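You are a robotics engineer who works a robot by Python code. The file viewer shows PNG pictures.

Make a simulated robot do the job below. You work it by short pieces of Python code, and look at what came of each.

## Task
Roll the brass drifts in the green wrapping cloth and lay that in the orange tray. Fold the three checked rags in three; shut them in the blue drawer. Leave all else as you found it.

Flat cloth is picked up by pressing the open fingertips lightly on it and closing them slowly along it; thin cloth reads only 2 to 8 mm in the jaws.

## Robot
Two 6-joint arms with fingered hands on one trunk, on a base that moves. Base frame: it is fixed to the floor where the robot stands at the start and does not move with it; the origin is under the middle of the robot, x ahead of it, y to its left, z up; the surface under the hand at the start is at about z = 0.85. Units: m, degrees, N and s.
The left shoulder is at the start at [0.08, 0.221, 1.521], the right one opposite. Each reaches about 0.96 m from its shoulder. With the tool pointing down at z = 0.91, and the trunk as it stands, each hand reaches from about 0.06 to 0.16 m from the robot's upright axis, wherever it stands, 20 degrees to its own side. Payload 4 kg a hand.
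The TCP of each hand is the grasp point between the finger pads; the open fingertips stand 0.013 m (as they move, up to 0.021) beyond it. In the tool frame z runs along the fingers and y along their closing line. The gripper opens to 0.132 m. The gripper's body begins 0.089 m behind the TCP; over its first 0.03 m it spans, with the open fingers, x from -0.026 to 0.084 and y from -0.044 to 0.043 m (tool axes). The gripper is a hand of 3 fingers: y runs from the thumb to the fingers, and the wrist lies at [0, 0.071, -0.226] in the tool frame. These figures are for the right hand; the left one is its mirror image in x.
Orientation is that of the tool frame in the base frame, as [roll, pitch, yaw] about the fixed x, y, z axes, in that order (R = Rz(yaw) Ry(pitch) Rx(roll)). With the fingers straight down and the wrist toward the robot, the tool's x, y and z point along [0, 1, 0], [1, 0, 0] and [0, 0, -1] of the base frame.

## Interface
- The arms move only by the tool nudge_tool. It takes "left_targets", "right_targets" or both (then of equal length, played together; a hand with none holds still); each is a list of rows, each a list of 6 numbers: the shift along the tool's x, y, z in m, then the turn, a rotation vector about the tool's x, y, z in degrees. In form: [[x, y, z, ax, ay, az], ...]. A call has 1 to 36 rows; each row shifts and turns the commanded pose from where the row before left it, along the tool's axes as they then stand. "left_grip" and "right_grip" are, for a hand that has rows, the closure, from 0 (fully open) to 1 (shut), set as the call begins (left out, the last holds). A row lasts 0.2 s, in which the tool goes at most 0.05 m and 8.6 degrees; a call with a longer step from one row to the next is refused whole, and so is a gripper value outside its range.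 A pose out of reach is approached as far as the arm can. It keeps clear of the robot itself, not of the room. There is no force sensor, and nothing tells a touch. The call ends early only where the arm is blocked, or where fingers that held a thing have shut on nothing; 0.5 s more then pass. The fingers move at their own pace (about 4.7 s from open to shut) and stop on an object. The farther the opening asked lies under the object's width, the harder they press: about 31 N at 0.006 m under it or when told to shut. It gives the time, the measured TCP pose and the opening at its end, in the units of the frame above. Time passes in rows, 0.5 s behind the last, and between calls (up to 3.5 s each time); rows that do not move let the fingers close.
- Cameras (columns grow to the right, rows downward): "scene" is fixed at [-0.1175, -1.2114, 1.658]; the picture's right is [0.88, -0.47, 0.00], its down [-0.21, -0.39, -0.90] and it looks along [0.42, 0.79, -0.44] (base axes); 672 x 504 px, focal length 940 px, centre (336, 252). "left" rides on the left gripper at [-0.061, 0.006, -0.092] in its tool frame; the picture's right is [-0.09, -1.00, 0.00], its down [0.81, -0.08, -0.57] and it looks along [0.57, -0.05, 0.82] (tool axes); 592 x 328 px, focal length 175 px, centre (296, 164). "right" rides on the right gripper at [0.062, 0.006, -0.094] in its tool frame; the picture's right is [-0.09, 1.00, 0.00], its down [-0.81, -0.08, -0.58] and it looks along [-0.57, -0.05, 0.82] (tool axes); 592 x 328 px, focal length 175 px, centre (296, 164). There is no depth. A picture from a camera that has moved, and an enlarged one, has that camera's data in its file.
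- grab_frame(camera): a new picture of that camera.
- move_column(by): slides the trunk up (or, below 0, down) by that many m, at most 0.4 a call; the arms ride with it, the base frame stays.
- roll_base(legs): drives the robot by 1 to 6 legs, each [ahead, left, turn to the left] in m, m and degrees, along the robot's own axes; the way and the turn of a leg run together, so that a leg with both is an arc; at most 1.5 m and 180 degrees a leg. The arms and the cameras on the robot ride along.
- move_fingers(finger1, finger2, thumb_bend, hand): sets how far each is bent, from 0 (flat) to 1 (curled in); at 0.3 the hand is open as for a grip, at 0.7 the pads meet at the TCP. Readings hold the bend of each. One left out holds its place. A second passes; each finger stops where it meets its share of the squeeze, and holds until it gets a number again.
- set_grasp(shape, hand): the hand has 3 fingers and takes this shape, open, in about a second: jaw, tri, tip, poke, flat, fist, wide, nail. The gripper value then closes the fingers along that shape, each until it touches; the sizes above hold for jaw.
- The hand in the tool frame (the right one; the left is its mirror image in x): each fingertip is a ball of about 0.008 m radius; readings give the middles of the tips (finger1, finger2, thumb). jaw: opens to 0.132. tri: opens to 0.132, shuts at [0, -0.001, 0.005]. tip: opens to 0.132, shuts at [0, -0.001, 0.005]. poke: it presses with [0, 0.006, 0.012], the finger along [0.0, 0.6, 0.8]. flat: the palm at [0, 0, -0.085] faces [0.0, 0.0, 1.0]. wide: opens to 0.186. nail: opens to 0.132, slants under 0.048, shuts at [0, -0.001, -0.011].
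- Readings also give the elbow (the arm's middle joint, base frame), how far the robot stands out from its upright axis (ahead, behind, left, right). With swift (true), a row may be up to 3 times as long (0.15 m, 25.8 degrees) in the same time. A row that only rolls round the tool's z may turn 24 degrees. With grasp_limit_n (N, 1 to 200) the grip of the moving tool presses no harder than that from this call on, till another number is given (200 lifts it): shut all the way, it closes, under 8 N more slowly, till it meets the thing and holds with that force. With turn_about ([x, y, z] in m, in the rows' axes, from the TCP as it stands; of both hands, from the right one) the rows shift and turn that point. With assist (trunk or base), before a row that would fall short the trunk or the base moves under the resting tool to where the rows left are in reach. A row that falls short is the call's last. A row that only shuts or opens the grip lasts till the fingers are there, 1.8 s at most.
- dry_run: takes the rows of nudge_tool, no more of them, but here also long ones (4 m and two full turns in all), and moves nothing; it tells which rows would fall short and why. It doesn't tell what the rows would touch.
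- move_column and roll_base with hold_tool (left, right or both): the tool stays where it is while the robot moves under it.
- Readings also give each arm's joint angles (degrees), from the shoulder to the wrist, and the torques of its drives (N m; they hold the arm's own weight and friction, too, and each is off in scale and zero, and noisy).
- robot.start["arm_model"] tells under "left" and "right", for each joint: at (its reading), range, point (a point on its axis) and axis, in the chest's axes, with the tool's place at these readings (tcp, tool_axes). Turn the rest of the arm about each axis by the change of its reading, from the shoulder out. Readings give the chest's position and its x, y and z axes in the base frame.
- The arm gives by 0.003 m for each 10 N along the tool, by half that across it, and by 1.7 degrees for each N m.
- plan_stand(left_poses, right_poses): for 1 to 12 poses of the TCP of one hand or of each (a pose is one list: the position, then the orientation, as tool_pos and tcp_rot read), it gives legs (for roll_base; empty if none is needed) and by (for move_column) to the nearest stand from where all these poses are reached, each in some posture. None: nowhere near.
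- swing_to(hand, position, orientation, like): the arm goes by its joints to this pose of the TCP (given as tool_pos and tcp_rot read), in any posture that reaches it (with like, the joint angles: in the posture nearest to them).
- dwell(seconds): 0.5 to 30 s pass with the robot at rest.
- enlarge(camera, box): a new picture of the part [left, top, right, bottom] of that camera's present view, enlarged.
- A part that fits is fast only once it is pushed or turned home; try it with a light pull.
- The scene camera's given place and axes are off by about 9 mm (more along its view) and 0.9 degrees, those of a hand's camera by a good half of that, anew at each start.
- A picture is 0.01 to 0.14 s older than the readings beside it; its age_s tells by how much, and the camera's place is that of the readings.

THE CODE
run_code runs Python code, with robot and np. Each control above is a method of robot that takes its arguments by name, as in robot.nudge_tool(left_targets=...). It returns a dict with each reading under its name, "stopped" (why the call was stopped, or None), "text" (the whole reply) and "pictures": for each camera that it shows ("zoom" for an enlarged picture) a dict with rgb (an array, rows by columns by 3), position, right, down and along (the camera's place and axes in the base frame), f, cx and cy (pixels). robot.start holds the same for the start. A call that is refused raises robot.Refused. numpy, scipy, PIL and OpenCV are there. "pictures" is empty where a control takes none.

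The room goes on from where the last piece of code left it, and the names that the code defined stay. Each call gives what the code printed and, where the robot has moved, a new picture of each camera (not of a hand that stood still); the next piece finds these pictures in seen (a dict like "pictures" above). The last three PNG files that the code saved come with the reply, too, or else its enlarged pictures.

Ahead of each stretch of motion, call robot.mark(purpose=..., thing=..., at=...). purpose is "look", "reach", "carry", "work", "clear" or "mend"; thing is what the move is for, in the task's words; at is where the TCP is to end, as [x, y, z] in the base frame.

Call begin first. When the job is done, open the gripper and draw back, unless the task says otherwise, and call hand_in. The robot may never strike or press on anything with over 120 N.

Request:
begin()

```text
The code runs in /workdir/runs/start0.
time: 0.0
left_tool_pos: [0.7281, 0.2206, 0.9897]
left_tcp_rot: [151.4, 0.0, 89.9]
left_finger_gap: 0.1319
left_shape: jaw
left_bend: [0.3, 0.3, 0.3]
left_fingertips: [[-0.0122, 0.0745, 0.0049], [0.0117, 0.0732, 0.0052], [0.0003, -0.0754, 0.0047]]
left_joint angles: [0.0, 36.6, 0.0, 56.8, 0.0, -104.6, -0.1]
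left_joint torques: [0.55, 21.64, 0.25, 7.84, 0.19, 0.09, -0.01]
left_elbow: [0.334, 0.221, 1.242]
right_tool_pos: [0.6481, -0.2872, 0.9671]
right_tcp_rot: [-179.9, -0.1, 89.9]
right_finger_gap: 0.1319
right_shape: jaw
right_bend: [0.3, 0.3, 0.3]
right_fingertips: [[0.0117, 0.0743, 0.0056], [-0.0124, 0.0741, 0.0048], [-0.0003, -0.075, 0.0047]]
right_joint angles: [6.0, 50.8, 0.0, 25.5, -4.2, -116.0, -6.4]
right_joint torques: [0.71, 29.9, -0.41, 5.85, -0.02, -0.45, 0.04]
right_elbow: [0.393, -0.254, 1.313]
trunk travel left (down, up): [-0.773, 0.067]
robot x, y, heading: [-0.0021, 0.0002, 0.1]
stands out: [0.81, 0.29, 0.29, 0.33]
chest position: [0.0058, -0.0003, 1.5204]
chest axes: [[1.0, 0.0, -0.0038], [0.0, 1.0, 0.0002], [0.0038, -0.0002, 1.0]]
at 0 s; pictures: scene, right, left
```

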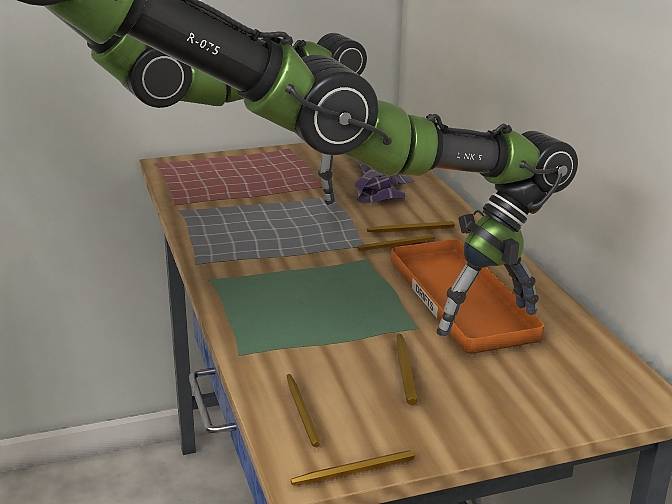

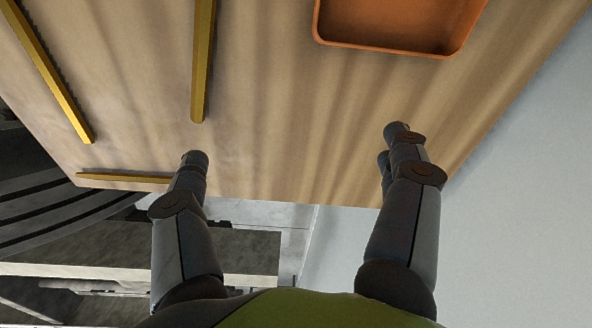

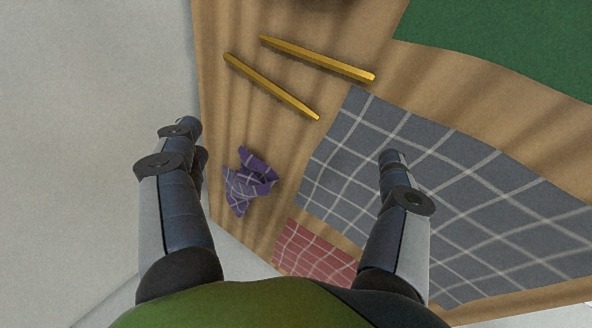

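```python
import pprint
print(robot.start.keys())
pprint.pprint(robot.start['arm_model'])
for k,v in robot.start['pictures'].items():
    print(k,{a:b for a,b in v.items() if a!='rgb'})
z1=robot.enlarge(camera='scene',box=[130,130,450,370])
z2=robot.enlarge(camera='scene',box=[170,290,470,504])
z3=robot.enlarge(camera='scene',box=[330,140,570,370])
print(z1['text'])
```

```text
dict_keys(['stopped', 'text', 'time', 'left_tool_pos', 'left_tcp_rot', 'left_finger_gap', 'left_shape', 'left_bend', 'left_fingertips', 'left_joint angles', 'left_joint torques', 'left_elbow', 'right_tool_pos', 'right_tcp_rot', 'right_finger_gap', 'right_shape', 'right_bend', 'right_fingertips', 'right_joint angles', 'right_joint torques', 'right_elbow', 'trunk travel left (down, up)', 'robot x, y, heading', 'stands out', 'chest position', 'chest axes', 'pictures', 'arm_model'])
{'left': {'at': [0.02, 36.61, 0.0, 56.75, 0.02, -104.59, -0.11],
          'axis': [[-0.0038, 0.0002, 1.0],
                   [0.0004, -1.0, 0.0002],
                   [0.0, 0.0, 0.0],
                   [0.0004, -1.0, 0.0002],
                   [-0.998, -0.0004, -0.0625],
                   [0.0004, -1.0, 0.0005],
                   [0.191, 0.0005, 0.9816]],
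          'point': [[0.0738, 0.2211, 0.104],
                    [0.0742, 0.2211, 0.0004],
                    [0.1416, 0.2211, -0.0897],
                    [0.3293, 0.2212, -0.277],
                    [0.4409, 0.2212, -0.3081],
                    [0.673, 0.2213, -0.2935],
                    [0.6597, 0.2213, -0.3623]],
          'range': [[-107.0, 107.0],
                    [-66.0, 124.0],
                    [0.0, 0.0],
                    [2.0, 147.0],
                    [-164.0, 164.0],
                    [-115.0, 115.0],
                    [-172.0, 172.0]],
          'slides': [False, False, False, False, False, False, False],
          'tcp': [0.7205, 0.221, -0.5252],
          'tool_axes': [[0.0015, 1.0, -0.0009],
                        [0.8747, -0.0009, 0.4847],
                        [0.4847, -0.0015, -0.8747]]},
 'right': {'at': [5.98, 50.83, 0.0, 25.52, -4.17, -116.01, -6.39],
           'axis': [[0.0038, -0.0002, -1.0],
                    [-0.1042, -0.9946, -0.0002],
                    [0.0, 0.0, 0.0],
                    [-0.1042, -0.9946, -0.0002],
                    [0.9674, -0.1013, -0.2323],
                    [-0.0871, -0.9937, 0.0705],
                    [-0.6381, 0.0013, -0.77]],
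           'point': [[0.0738, -0.2205, 0.1041],
                     [0.0742, -0.2205, 0.0005],
                     [0.1612, -0.2296, -0.0703],
                     [0.3879, -0.2534, -0.2058],
                     [0.485, -0.2635, -0.2681],
                     [0.71, -0.2871, -0.3221],
                     [0.6654, -0.287, -0.376]],
           'range': [[-107.0, 107.0],
                     [-66.0, 124.0],
                     [0.0, 0.0],
                     [2.0, 147.0],
                     [-164.0, 164.0],
                     [-115.0, 115.0],
                     [-172.0, 172.0]],
           'slides': [False, False, False, False, False, False, False],
           'tcp': [0.6407, -0.2868, -0.5482],
           'tool_axes': [[0.0014, 1.0, 0.0005],
                         [1.0, -0.0014, 0.0061],
                         [0.0061, 0.0005, -1.0]]}}
scene {'position': array([-0.1175, -1.2114,  1.658 ]), 'right': array([ 0.8829, -0.4695,  0.    ]), 'down': array([-0.2086, -0.3922, -0.8959]), 'along': array([ 0.4207,  0.791 , -0.4442]), 'f': 940.5, 'cx': 336.0, 'cy': 252.0, 'age_s': 0.117}
right {'position': array([ 0.6539, -0.2254,  1.0606]), 'right': array([ 0.9957, -0.0934, -0.0016]), 'down': array([-0.0755, -0.8144,  0.5754]), 'along': array([-0.0551, -0.5728, -0.8178]), 'f': 174.6, 'cx': 296.0, 'cy': 164.0, 'age_s': 0.025}
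left {'position': array([0.6897, 0.16  , 1.0732]), 'right': array([-0.8747, -0.0928, -0.4756]), 'down': array([-0.3407,  0.8158,  0.4673]), 'along': array([ 0.3447,  0.5708, -0.7452]), 'f': 174.6, 'cx': 296.0, 'cy': 164.0, 'age_s': 0.044}
2.10 times; it has an f, cx and cy of its own
at 0 s; pictures: 002_zoom.png, 003_zoom.png, 004_zoom.png
```

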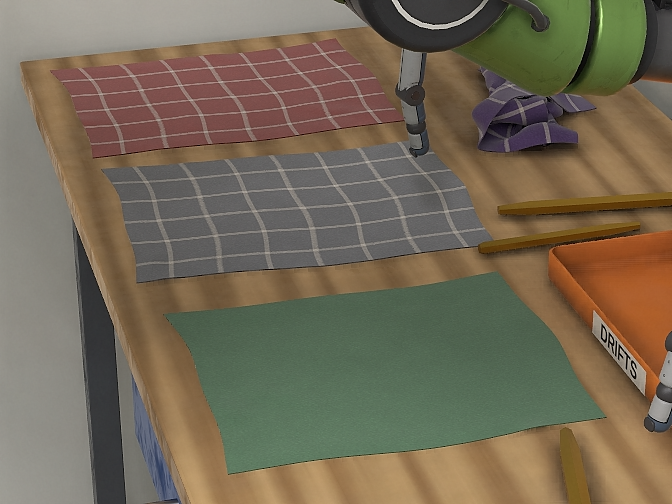

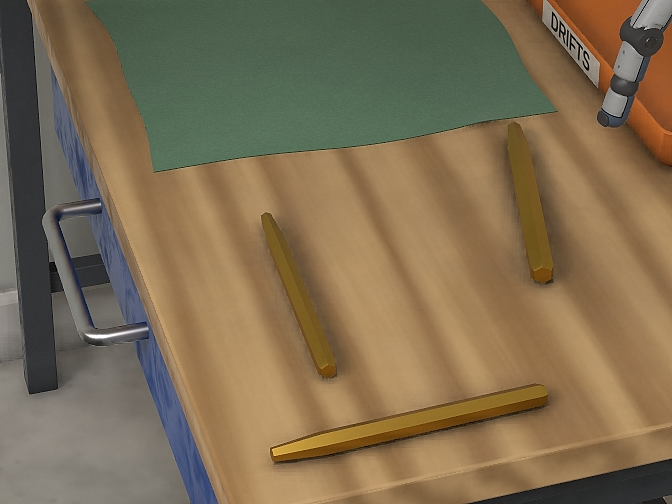

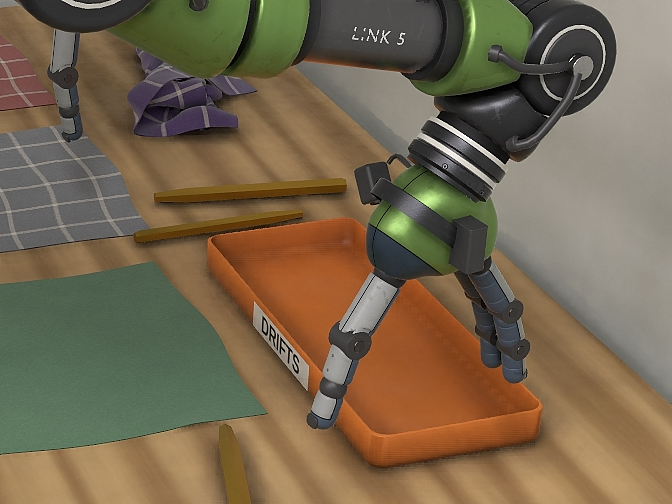

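```python
import numpy as np, cv2
from PIL import Image
from scipy.spatial.transform import Rotation as Rot, Slerp
np.set_printoptions(precision=4,suppress=True,linewidth=150)
def ray(p,u,v):
    d=np.array(p['along'])+np.array(p['right'])*(u-p['cx'])/p['f']+np.array(p['down'])*(v-p['cy'])/p['f']
    return np.array(p['position']),d/np.linalg.norm(d)
def onz(p,u,v,z=0.85):
    o,d=ray(p,u,v); return o+d*(z-o[2])/d[2]
def proj(p,X):
    X=np.asarray(X,float)-np.array(p['position']); w=X@np.array(p['along'])
    return np.stack([p['cx']+p['f']*(X@np.array(p['right']))/w,p['cy']+p['f']*(X@np.array(p['down']))/w],-1)
def tri(*obs):
    A=np.zeros((3,3));b=np.zeros(3);R=[]
    for p,u,v in obs:
        o,d=ray(p,u,v);M=np.eye(3)-np.outer(d,d);A+=M;b+=M@o;R.append((o,M))
    X=np.linalg.solve(A,b)
    return X,[round(float(np.linalg.norm(M@(X-o))),4) for o,M in R]
def ortho(p,x0,x1,y0,y1,z=0.85,res=0.001,name=None,grid=0.05):
    # picture: up = +x, left = +y
    xs=np.arange(x1,x0,-res); ys=np.arange(y1,y0,-res)
    X,Y=np.meshgrid(xs,ys,indexing='ij')
    P=np.stack([X,Y,np.full_like(X,z)],-1)
    uv=proj(p,P).astype(np.float32)
    w=(P-np.array(p['position']))@np.array(p['along'])
    uv[w<=0]=-100
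    im=cv2.remap(np.ascontiguousarray(p['rgb']).astype(np.uint8),uv[...,0]-0.5,uv[...,1]-0.5,cv2.INTER_CUBIC)
    if grid:
        ov=im.copy()
        for x in np.arange(np.ceil(x0/grid)*grid,x1,grid):
            r=int(round((x1-x)/res)); cv2.line(ov,(0,r),(im.shape[1],r),(255,255,255),1)
        for y in np.arange(np.ceil(y0/grid)*grid,y1,grid):
            c=int(round((y1-y)/res)); cv2.line(ov,(c,0),(c,im.shape[0]),(255,255,255),1)
        im=cv2.addWeighted(im,0.75,ov,0.25,0)
        for x in np.arange(np.ceil(x0/grid)*grid,x1,grid):
            r=int(round((x1-x)/res)); cv2.putText(im,'%.2f'%x,(2,r-2),0,0.35,(255,255,0),1)
        for y in np.arange(np.ceil(y0/grid)*grid,y1,grid):
            c=int(round((y1-y)/res)); cv2.putText(im,'%.2f'%y,(c+2,10),0,0.35,(0,255,255),1)
    if name: Image.fromarray(im).save(name)
    return im
S0=robot.start['pictures']
ortho(S0['scene'],0.2,1.0,-0.7,0.9,res=0.00125,name='o_scene.png',grid=0.1)
ortho(S0['left'],0.2,1.0,-0.2,0.9,res=0.001,name='o_left.png',grid=0.1)
ortho(S0['right'],0.2,1.0,-0.7,0.0,res=0.001,name='o_right.png',grid=0.1)
```

```text
at 0 s; pictures: o_scene.png, o_left.png, o_right.png
```

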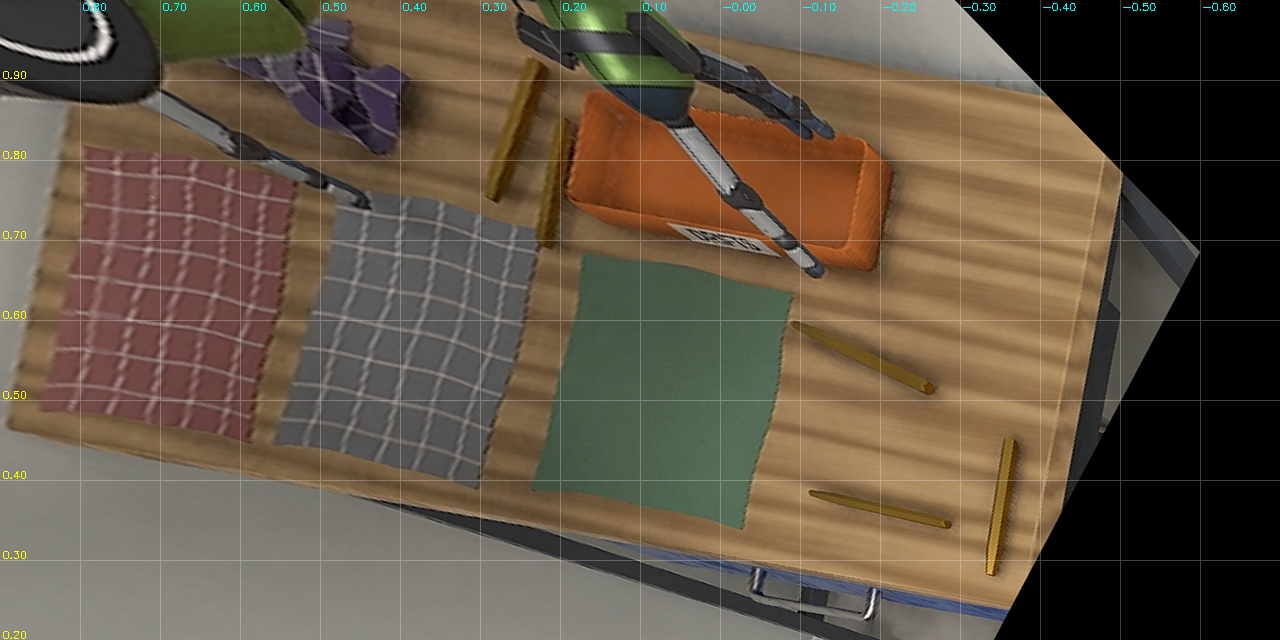

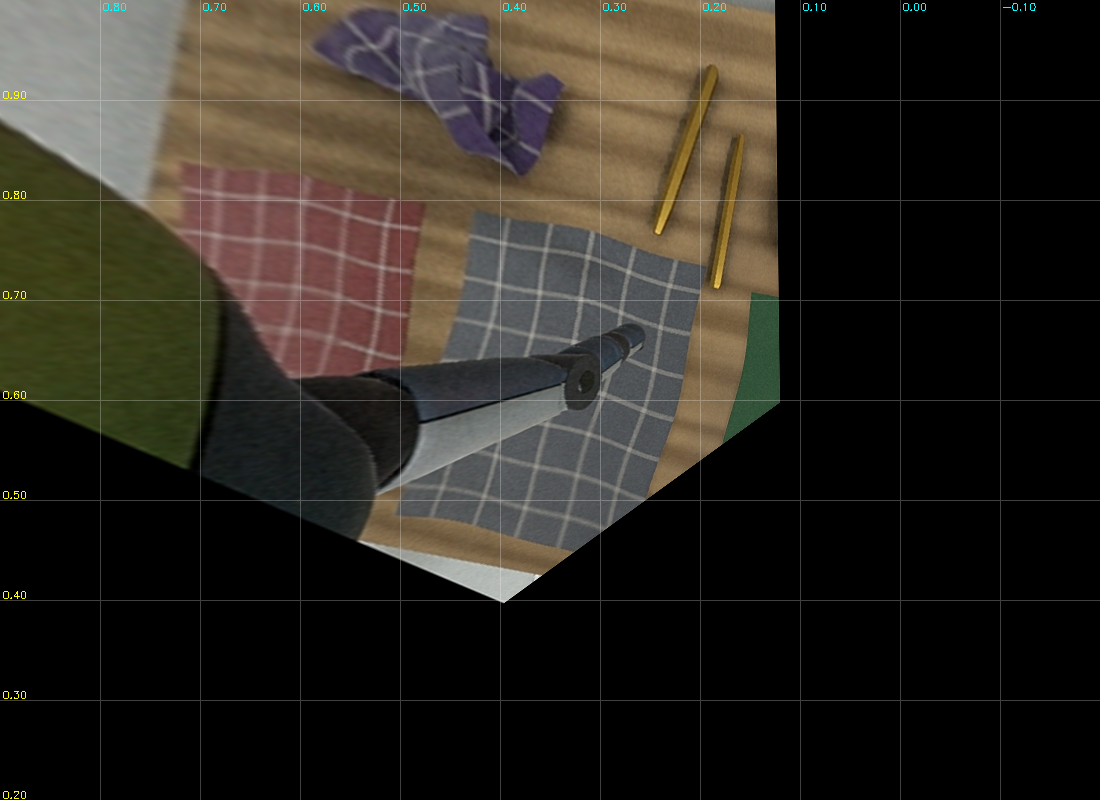

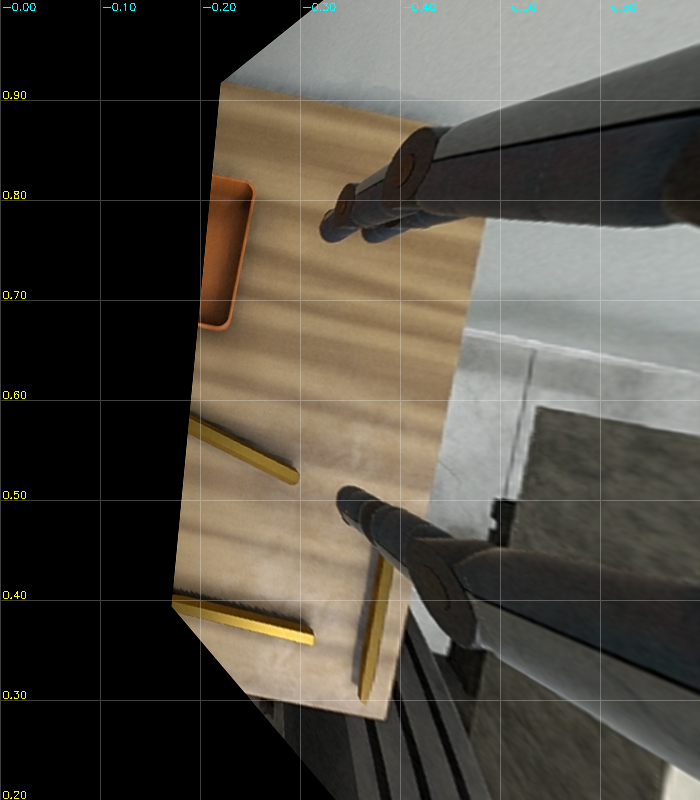

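```python
def mosaic(cam,n=3,box=None):
    W,H=(672,504) if cam=='scene' else (592,328)
    tiles={}
    base=None
    for i in range(n):
        for j in range(n):
            b=[W*j/n,H*i/n,W*(j+1)/n,H*(i+1)/n]
            r=robot.enlarge(camera=cam,box=b)
            tiles[i,j]=r['pictures']['zoom']
    return tiles
T=mosaic('left',2)
for k,p in T.items(): print(k,p['rgb'].shape,{a:b for a,b in p.items() if a!='rgb'})
```

```text
(0, 0) (328, 592, 3) {'position': array([0.6897, 0.16  , 1.0732]), 'right': array([-0.8747, -0.0928, -0.4756]), 'down': array([-0.3407,  0.8158,  0.4673]), 'along': array([ 0.3447,  0.5708, -0.7452]), 'f': 349.2, 'cx': 592.0, 'cy': 328.0, 'age_s': 0.044}
(0, 1) (328, 592, 3) {'position': array([0.6897, 0.16  , 1.0732]), 'right': array([-0.8747, -0.0928, -0.4756]), 'down': array([-0.3407,  0.8158,  0.4673]), 'along': array([ 0.3447,  0.5708, -0.7452]), 'f': 349.2, 'cx': 0.0, 'cy': 328.0, 'age_s': 0.044}
(1, 0) (328, 592, 3) {'position': array([0.6897, 0.16  , 1.0732]), 'right': array([-0.8747, -0.0928, -0.4756]), 'down': array([-0.3407,  0.8158,  0.4673]), 'along': array([ 0.3447,  0.5708, -0.7452]), 'f': 349.2, 'cx': 592.0, 'cy': 0.0, 'age_s': 0.044}
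(1, 1) (328, 592, 3) {'position': array([0.6897, 0.16  , 1.0732]), 'right': array([-0.8747, -0.0928, -0.4756]), 'down': array([-0.3407,  0.8158,  0.4673]), 'along': array([ 0.3447,  0.5708, -0.7452]), 'f': 349.2, 'cx': 0.0, 'cy': 0.0, 'age_s': 0.044}
at 0 s; pictures: 006_zoom.png, 007_zoom.png, 008_zoom.png
```

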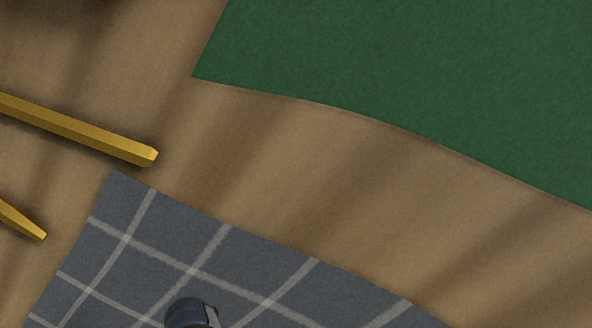

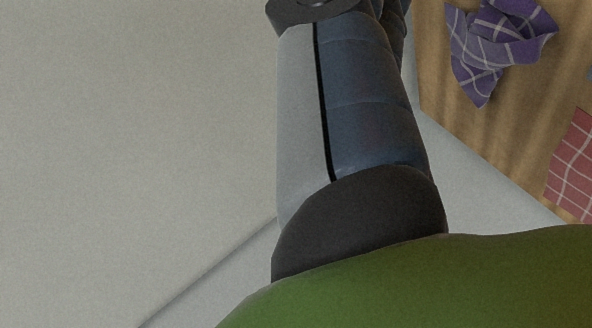

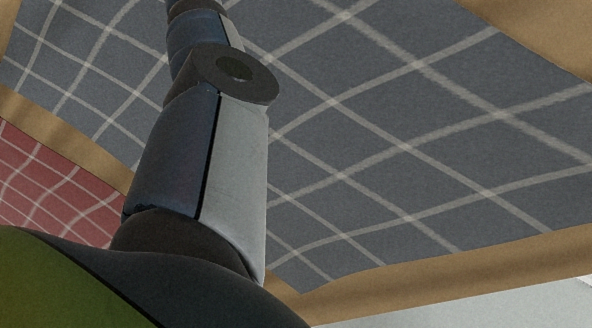

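```python
def hires(cam,n=2,name=None):
    T=mosaic(cam,n)
    im=np.vstack([np.hstack([T[i,j]['rgb'] for j in range(n)]) for i in range(n)])
    p=dict(T[0,0]);p['rgb']=im;p['cam']=cam
    if name: Image.fromarray(im.astype(np.uint8)).save(name)
    return p
HS0=hires('scene',3,'hs0.png'); HL0=hires('left',3,'hl0.png'); HR0=hires('right',3,'hr0.png')
for p in (HS0,HL0,HR0): print(p['rgb'].shape,p['f'],p['cx'],p['cy'])
import os; print(os.getcwd())
```

```text
(1512, 2016, 3) 2821.4 1008.0 756.0
(984, 1776, 3) 523.9 888.2 492.1
(984, 1776, 3) 523.9 888.2 492.1
/workdir/runs/start0
at 0 s; pictures: hl0.png, hr0.png
```

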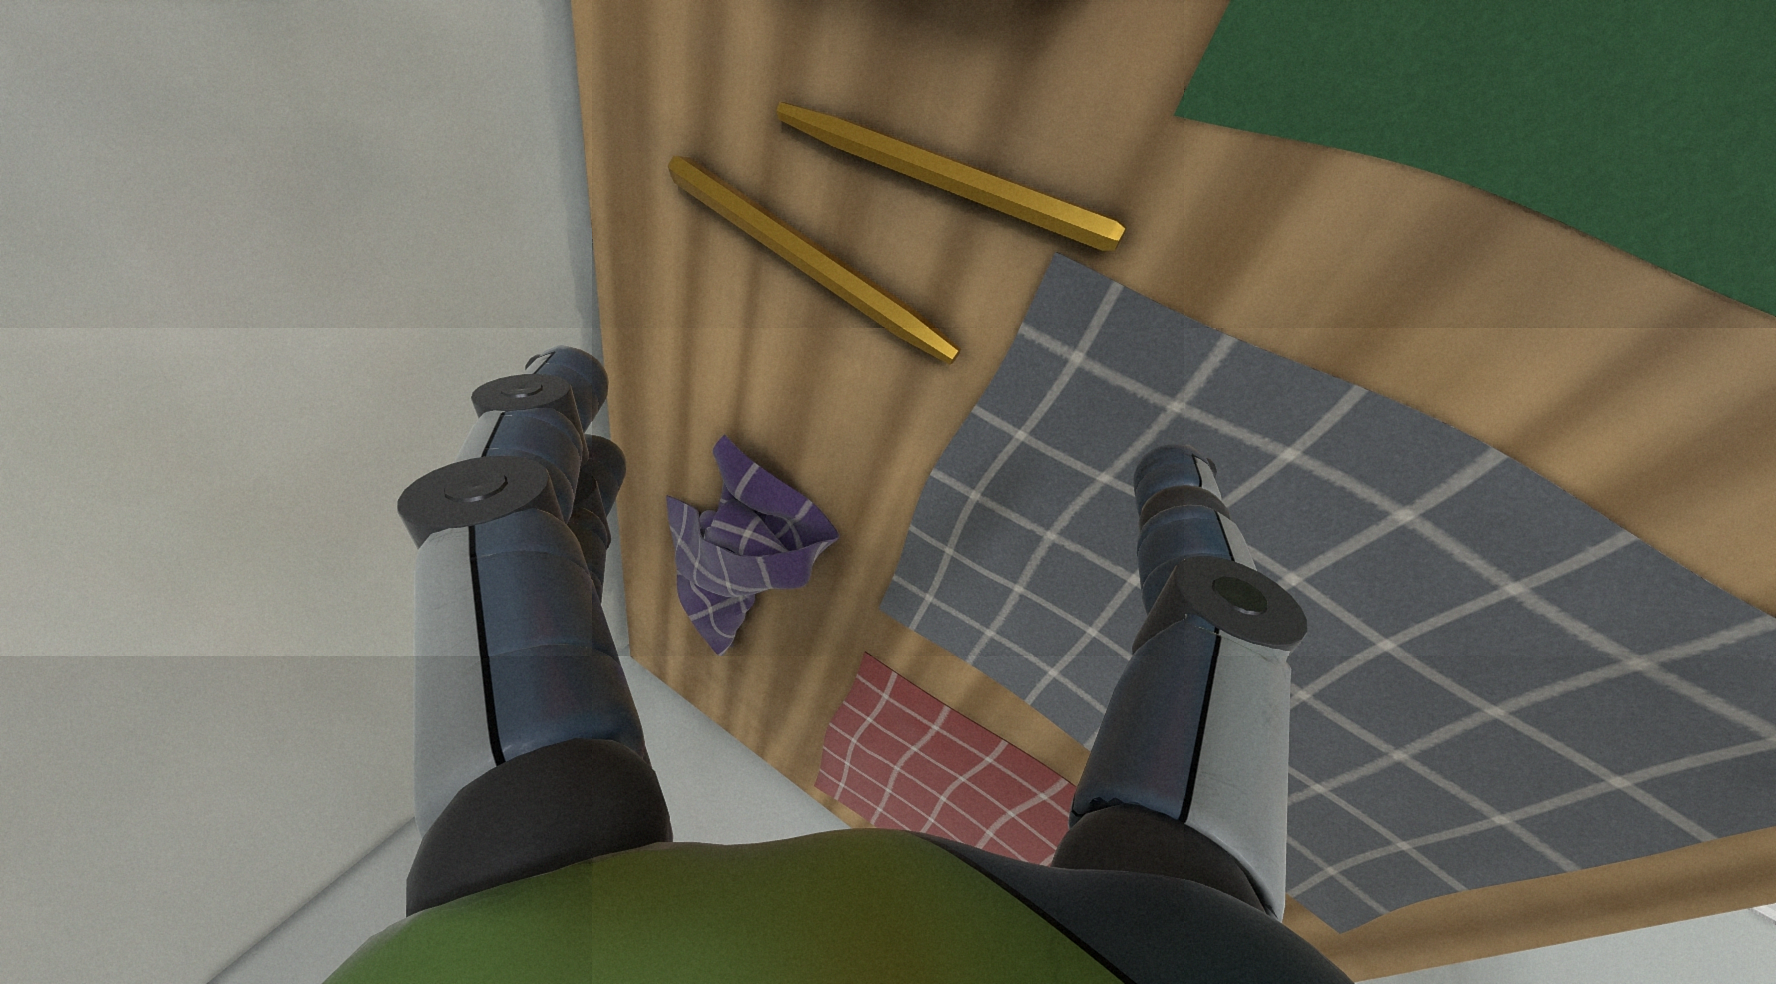

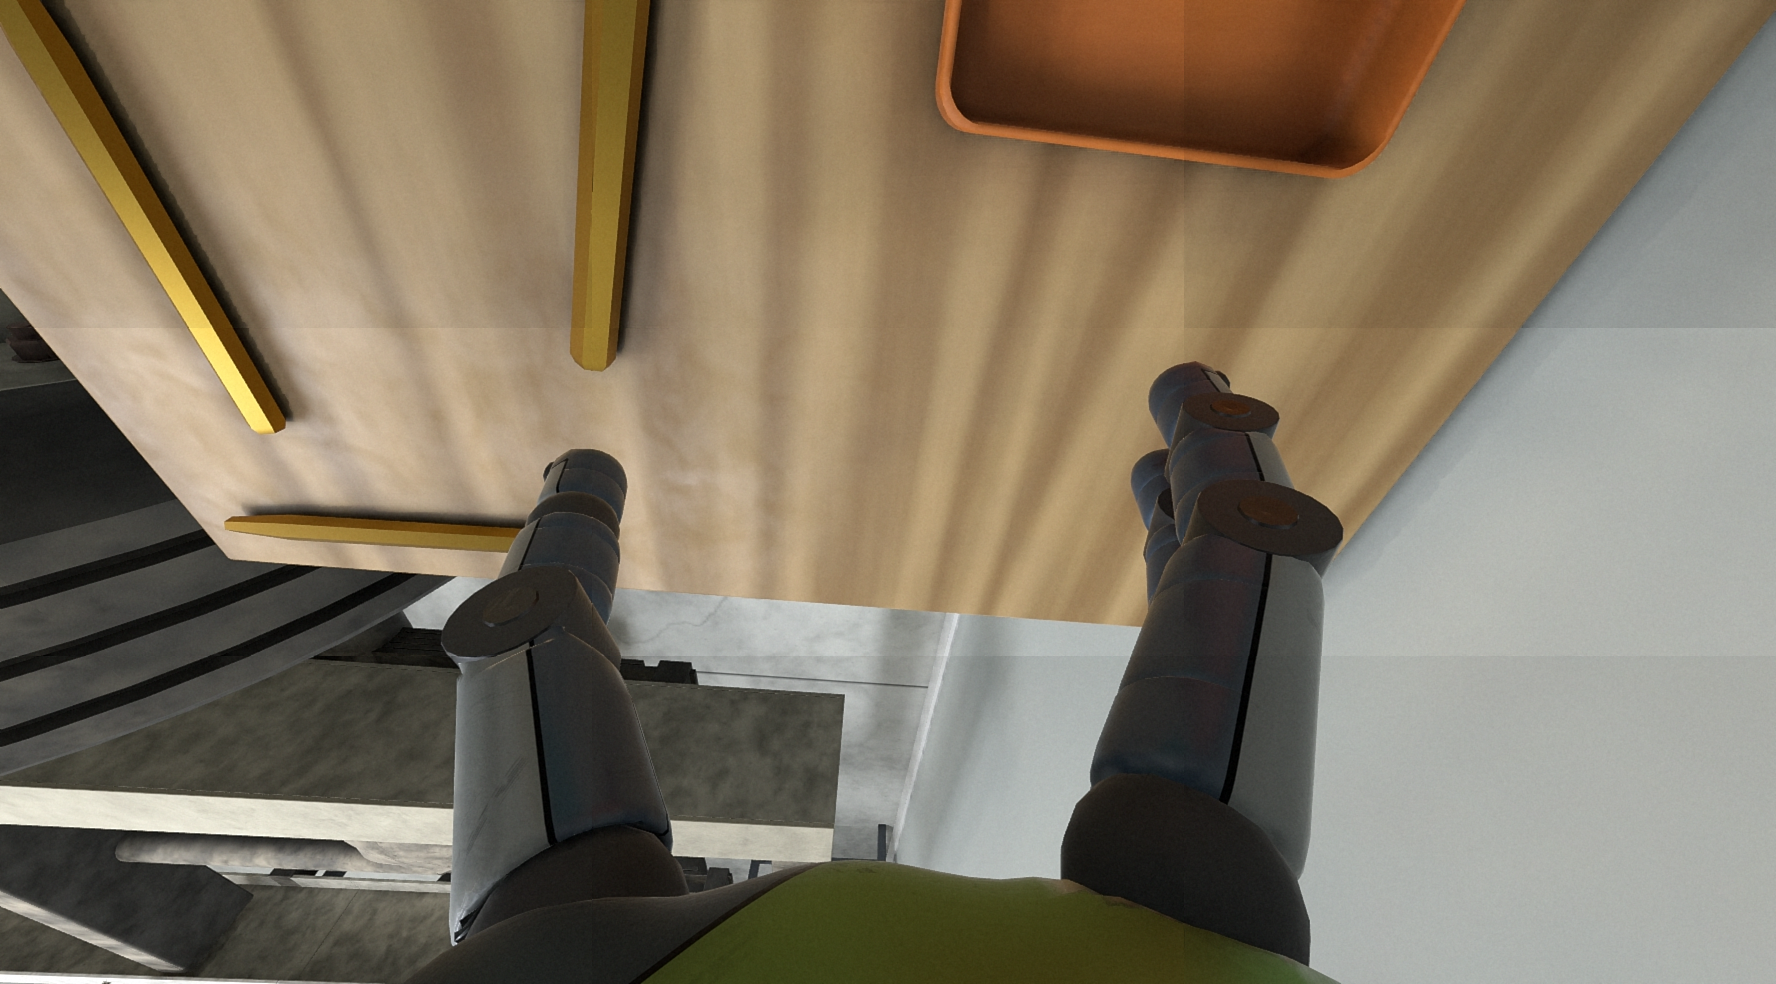

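View /workdir/runs/start0/hs0.png

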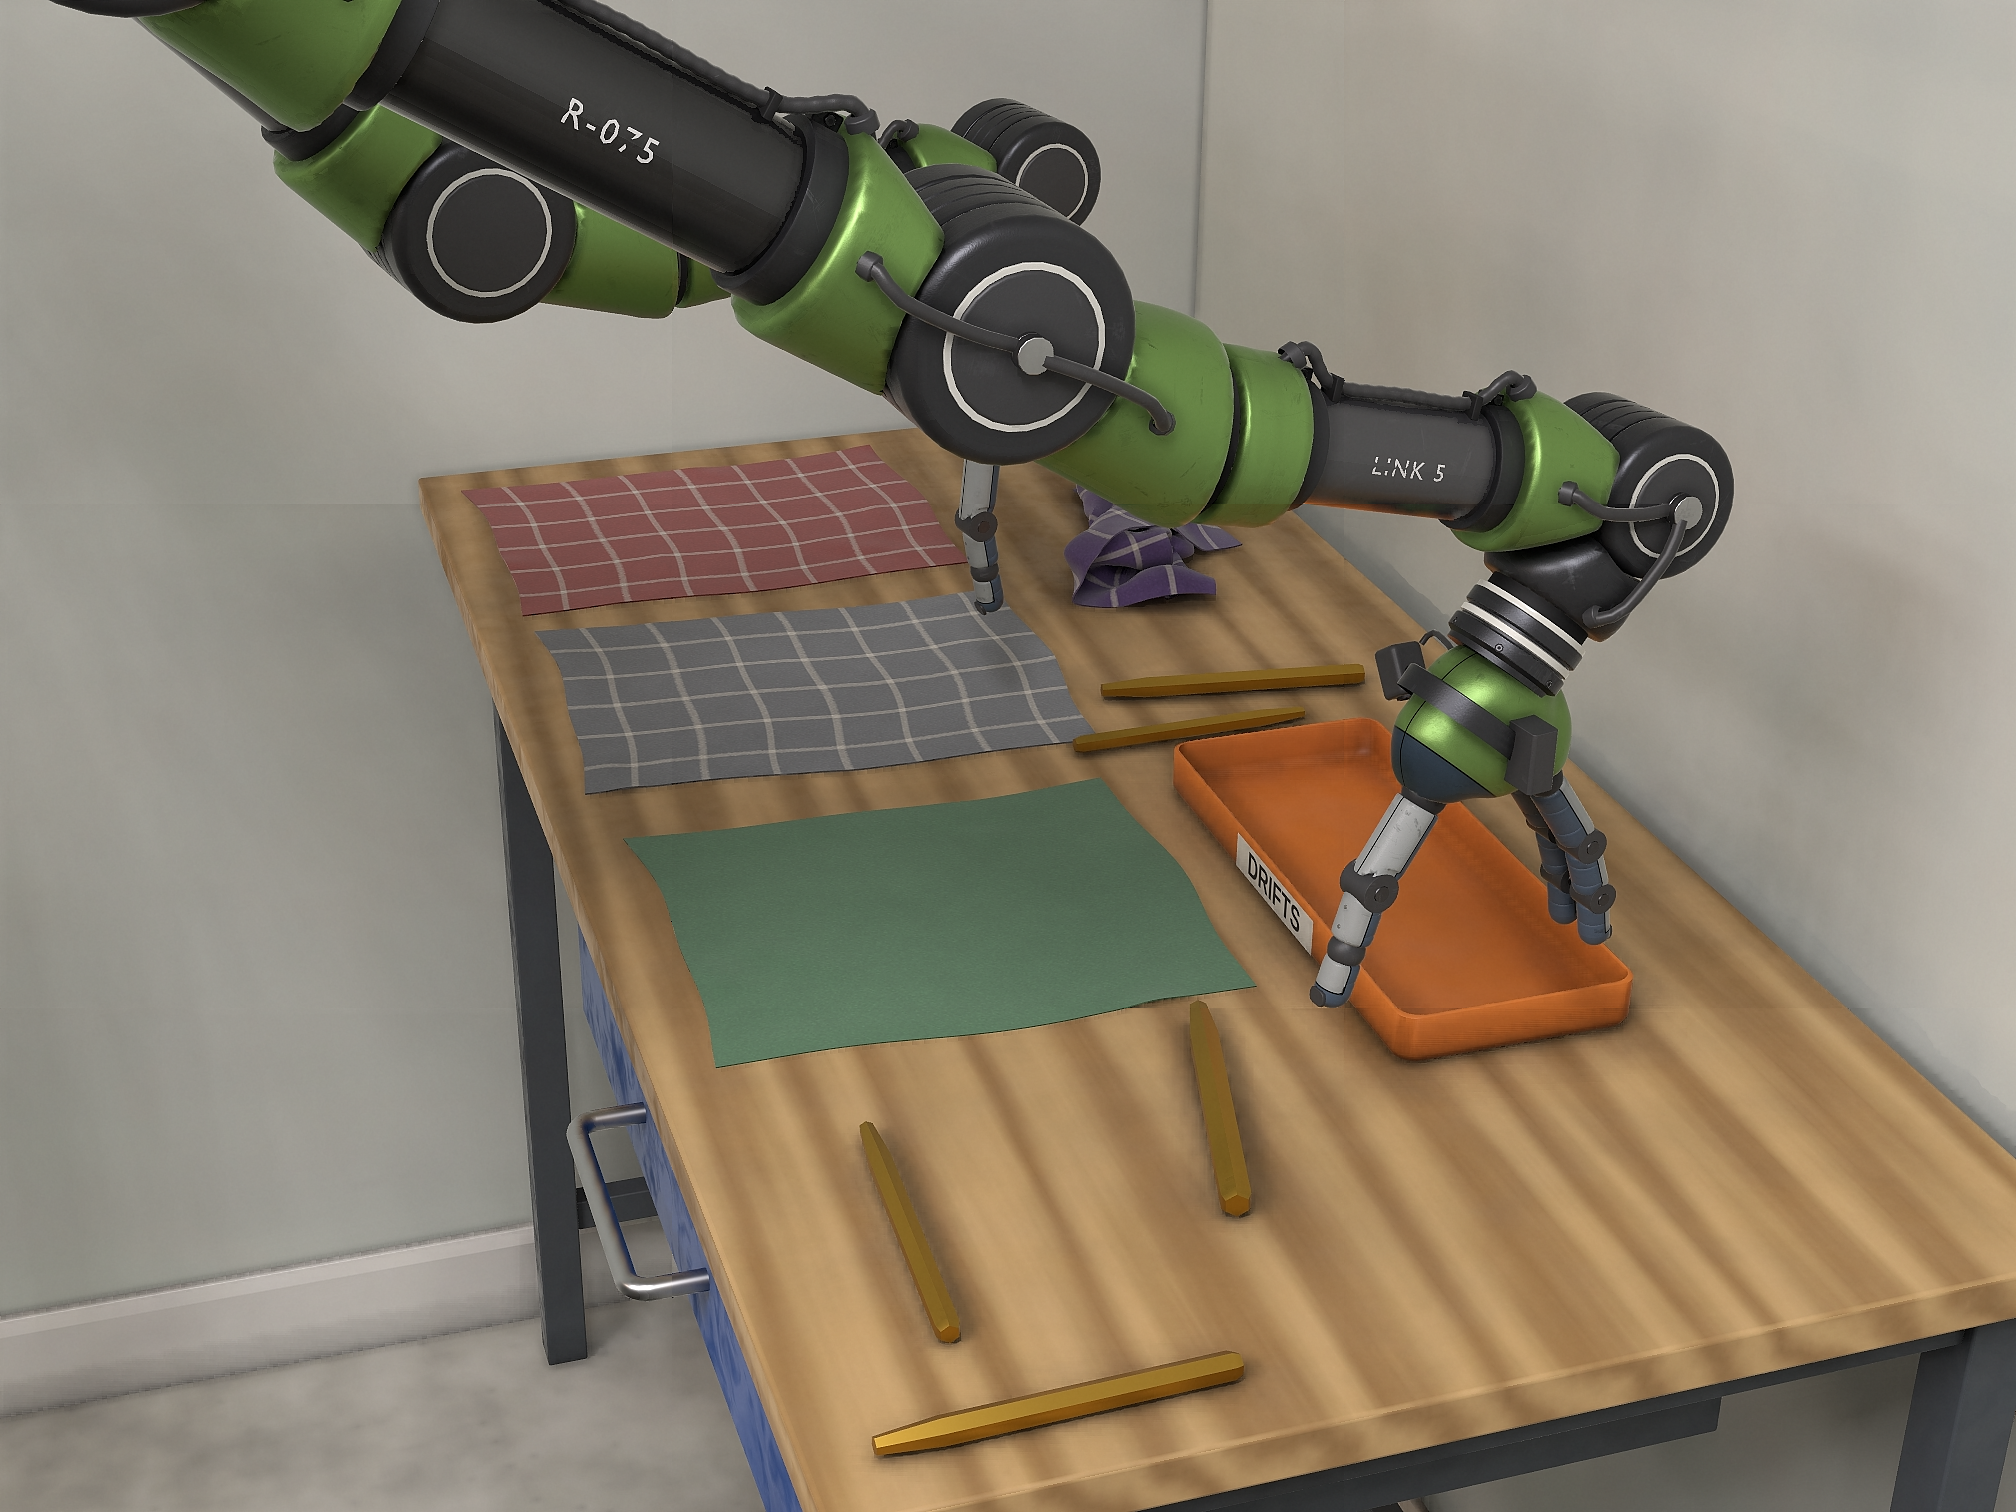

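```python
from scipy.optimize import least_squares
def Rm(rpy): return Rot.from_euler('xyz',rpy,degrees=True).as_matrix()
def tips(r,h):
    return np.array(r[h+'_tool_pos'])+np.array(r[h+'_fingertips'])@Rm(r[h+'_tcp_rot']).T
st=robot.start
for h,p in (('left',HL0),('right',HR0)):
    print(h,tips(st,h),proj(p,tips(st,h)),proj(HS0,tips(st,h)),sep='\n')
def crop(p,c,s=120,k=4):
    u,v=map(int,c);im=np.asarray(p['rgb']).astype(np.uint8)
    im=cv2.copyMakeBorder(im,s,s,s,s,cv2.BORDER_CONSTANT)[v+s-s//2:v+s+s//2,u+s-s//2:u+s+s//2]
    return cv2.resize(im,None,fx=k,fy=k,interpolation=cv2.INTER_CUBIC)
zz=[robot.enlarge(camera='scene',box=b)['pictures']['zoom'] for b in ([410,280,550,385],[300,170,412,254])]
for z in zz: print(z['f'],z['cx'],z['cy'])
```

```text
left
[[0.7958 0.2083 1.0211]
 [0.7949 0.2322 1.0202]
 [0.6642 0.221  0.9495]]
[[ 519.3352  384.5896]
 [ 559.0979  484.3716]
 [1222.9201  495.0412]]
[[1228.4022  477.5278]
 [1207.2816  467.3651]
 [1035.9536  612.9432]]
right
[[ 0.7224 -0.2756  0.9614]
 [ 0.7222 -0.2997  0.9621]
 [ 0.5731 -0.2874  0.9625]]
[[1248.8981  386.6596]
 [1217.8274  486.4963]
 [ 563.2647  492.6796]]
[[1615.7392  920.648 ]
 [1646.9488  940.9626]
 [1381.0135 1003.2925]]
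4514.3 -355.2 -134.4
5642.9 216.0 492.0
at 0 s; pictures: 036_zoom.png, 037_zoom.png
```

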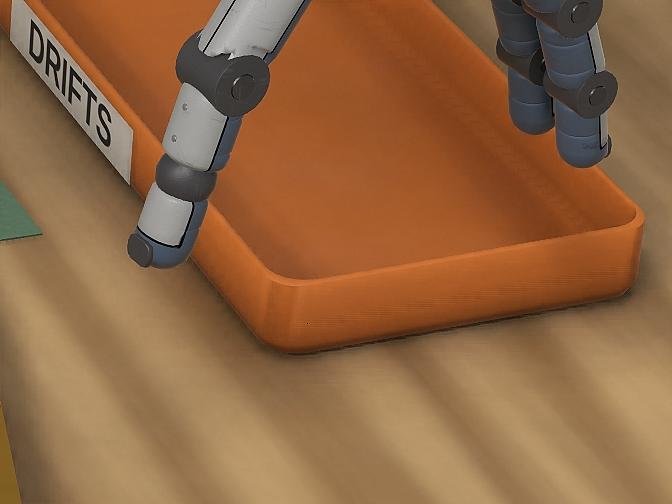

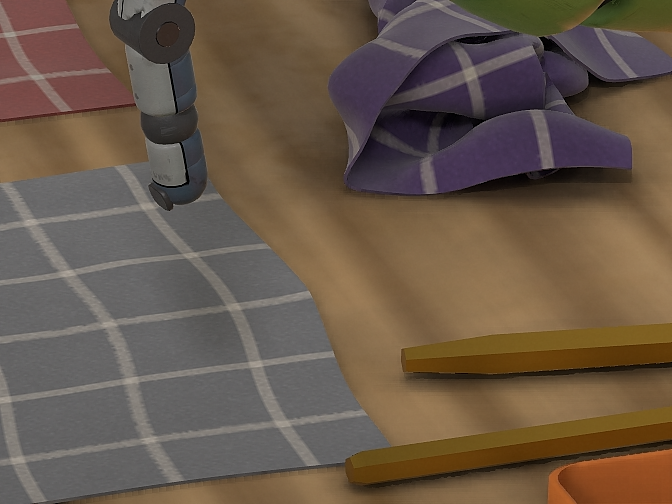

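```python
def corr(p,e):
    # e: dpos in camera axes (3), rotvec in camera axes (3, rad)
    A=np.array([p['right'],p['down'],p['along']],float).T
    U,_,Vt=np.linalg.svd(A);A=U@Vt
    q=dict(p);q['position']=np.array(p['position'])+A@e[:3]
    B=A@Rot.from_rotvec(e[3:6]).as_matrix()
    q['right'],q['down'],q['along']=B.T
    return q
tl,tr=tips(st,'left'),tips(st,'right')
known=[('left',HL0,tl[0],(570,384),4),('left',HL0,tl[1],(590,468),5),('left',HL0,tl[2],(1173,481),4),
 ('right',HR0,tr[0],(1187,399),4),('right',HR0,tr[1],(1167,482),5),('right',HR0,tr[2],(588,484),4),
 ('scene',HS0,tr[0],(1562,909),2),('scene',HS0,tr[1],(1594,929),2),('scene',HS0,tr[2],(1333,991),2),('scene',HS0,tl[2],(990,601),2)]
# points on the table: (height over table, obs)
pts=[(0.001,[('left',HL0,(1175,117)),('scene',HS0,(1100,779))]),
 (0.001,[('left',HL0,(1343,933)),('scene',HS0,(535,630))]),
 (0.001,[('left',HL0,(815,787)),('scene',HS0,(871,446))]),
 (0.001,[('left',HL0,(1118,284)),('scene',HS0,(1056,742))]),
 (0.001,[('left',HL0,(1233,338)),('scene',HS0,(985,751))]),
 (0.001,[('left',HL0,(1363,390)),('scene',HS0,(915,759))]),
 (0.001,[('left',HL0,(1500,453)),('scene',HS0,(848,767))]),
 (0.001,[('left',HL0,(1635,536)),('scene',HS0,(775,773))]),
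 (0.001,[('left',HL0,(912,628)),('scene',HS0,(961,593))]),
 (0.007,[('left',HL0,(954,355)),('scene',HS0,(1102,690))]),
 (0.007,[('left',HL0,(673,166)),('scene',HS0,(1364,674))]),
 (0.006,[('left',HL0,(1120,237)),('scene',HS0,(1075,745))]),
 (0.006,[('left',HL0,(780,110)),('scene',HS0,(1305,713))]),
 (0.006,[('right',HR0,(272,425)),('scene',HS0,(948,1333))]),
 (0.007,[('right',HR0,(594,360)),('scene',HS0,(1237,1203))]),
 (0.007,[('right',HR0,(226,524)),('scene',HS0,(877,1446))]),
]
idx={'scene':0,'left':1,'right':2}
def BA(known,pts,verbose=True,zprior=(0.85,0.01)):
    def res(x):
        E=x[:18].reshape(3,6);z=x[18];P=x[19:].reshape(-1,2);r=[]
        for c,p,X,uv,s in known: r+=list((proj(corr(p,E[idx[c]]),X)-uv)/s)
        for (h,obs),xy in zip(pts,P):
            for c,p,uv in obs: r+=list((proj(corr(p,E[idx[c]]),[xy[0],xy[1],z+h])-uv)/2.0)
        r+=list(E[0]/[.009,.009,.02,.015,.015,.015])+list(E[1]/[.005,.005,.012,.009,.009,.009])+list(E[2]/[.005,.005,.012,.009,.009,.009])+[(z-zprior[0])/zprior[1]]
        return np.array(r)
    x0=np.r_[np.zeros(18),0.85,np.array([onz(o[0][1],*o[0][2])[:2] for h,o in pts]).ravel()]
    s=least_squares(res,x0,loss='soft_l1',f_scale=2)
    C=np.linalg.inv(s.jac.T@s.jac)
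    if verbose:
        print(s.x[:18].reshape(3,6),s.x[18],np.sqrt(np.diag(C))[:19]);print(np.round(s.fun,1));print(s.x[19:].reshape(-1,2))
    return s.x[:18].reshape(3,6),s.x[18]
E,ZT=BA(known,pts)
```

```text
[[-0.0047 -0.0038 -0.0077 -0.0072  0.0194 -0.0046]
 [ 0.0012  0.0046 -0.018   0.0045  0.002   0.001 ]
 [ 0.0024  0.0017 -0.0161  0.0011  0.0065 -0.0131]] 0.8500509860205835 [0.0049 0.0041 0.0058 0.0025 0.0028 0.0028 0.0011 0.0008 0.001  0.0038 0.005  0.0036 0.0011 0.0012 0.0011 0.0077 0.0048 0.0052 0.001 ]
[-0.5 -0.2  1.4  0.4 -0.  -0.5  0.2 -0.2 -0.4  0.6  0.  -0.3  0.8 -0.   0.2  0.1 -0.6 -0.3 -0.5 -0.9 -0.2 -0.4 -0.9 -0.9 -0.   0.1  0.1  0.1  0.2
 -0.4 -0.1 -0.3 -0.   0.1  0.1  0.4  0.1  0.1  0.3 -0.   0.1  0.5  0.9  0.8 -0.1  0.1 -0.1  0.9 -0.1 -0.1 -0.2  0.2  0.1  0.3  0.3  0.1  0.2  0.3
  0.4  0.2  0.1 -0.   0.1 -0.1  0.   0.   0.  -0.  -0.4 -0.3 -0.8 -0.4 -1.5  0.6  1.4 -0.3  0.4 -0.4 -0.3  0.9  1.2  0.1 -1.1 -0.4 -0.5 -0.4 -0.4
 -0.5  1.3 -0.3  0.2  0.9 -1.5  0.5  0.2  0.1  0.5  0.3 -1.3  0.1  0.7 -1.5  0. ]
[[ 0.7001  0.1408]
 [ 0.4647  0.5161]
 [ 0.8364  0.738 ]
 [ 0.7006  0.1953]
 [ 0.6546  0.206 ]
 [ 0.609   0.2141]
 [ 0.565   0.224 ]
 [ 0.5213  0.2395]
 [ 0.76    0.4369]
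 [ 0.761   0.2384]
 [ 0.9317  0.1797]
 [ 0.7048  0.1784]
 [ 0.8626  0.1507]
 [ 0.3563 -0.3107]
 [ 0.5233 -0.2904]
 [ 0.2913 -0.364 ]]
at 0 s; pictures: none, as the robot has not moved
```

```python
def C(p,cam=None): return corr(p,E[idx[cam or p['cam']]])
cs,cl,cr=C(HS0),C(HL0),C(HR0)
ortho(cs,0.2,1.05,-0.55,0.85,res=0.0008,name='o_scene.png',grid=0.05)
print('table', onz(cs,420,479),onz(cs,800,1470),onz(cr,229,558),onz(cl,630,656),onz(cr,1140,627),onz(cr,1523,328),onz(cl,572,0))
for n,c in dict(green=[(624,839),(1100,779),(1256,987),(716,1066)],grey=[(535,630),(1000,589),(1097,738),(586,793)],red=[(462,491),(871,446),(968,562),(523,615)]).items():
    P=np.array([onz(cs,*q,0.851) for q in c]);print(n,P[:,:2].tolist(),np.linalg.norm(P-np.roll(P,1,0),axis=1))
for n,c in dict(A=[(866,1127),(948,1333)],B=[(1198,1008),(1237,1203)],C=[(877,1446),(1243,1364)],D=[(1075,745),(1305,713)],E=[(1102,690),(1364,674)]).items():
    P=np.array([onz(cs,*q,0.857) for q in c]);print(n,P[:,:2].round(4).tolist(),np.linalg.norm(P[0]-P[1]))
```

```text
table [0.4869 0.8341 0.85  ] [ 0.2598 -0.3558  0.85  ] [ 0.2597 -0.3923  0.85  ] [1.113  0.7135 0.85  ] [ 0.7956 -0.4921  0.85  ] [ 0.9212 -0.3102  0.85  ] [0.9965 0.1148 0.85  ]
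green [[0.40470588760769954, 0.2025632078081283], [0.6998204466661893, 0.13819594122739698], [0.6487316698947809, -0.11777719806538633], [0.35357973925363256, -0.05226004180836208]] [0.2599 0.3021 0.261  0.3023]
grey [[0.46475953364600076, 0.5164862365477234], [0.7885096431134252, 0.43112435571579444], [0.7276611923004661, 0.18919828469396704], [0.4063488602981489, 0.2692855850115572]] [0.254  0.3348 0.2495 0.3311]
red [[0.5069844662824131, 0.7920292562902171], [0.8359140112129707, 0.7367865258234063], [0.7915875613577615, 0.48605060512634735], [0.46630350168630863, 0.5447109830088344]] [0.2506 0.3335 0.2546 0.3305]
A [[0.3943, -0.1473], [0.3544, -0.3116]] 0.16905124042542455
B [[0.6032, -0.1294], [0.5244, -0.2893]] 0.17817394575667134
C [[0.292, -0.3649], [0.4604, -0.3926]] 0.17070656861130645
D [[0.7037, 0.1767], [0.8617, 0.1477]] 0.16058758479082774
E [[0.7609, 0.2394], [0.9315, 0.1796]] 0.18079399660263087
at 0 s; pictures: o_scene.png
```

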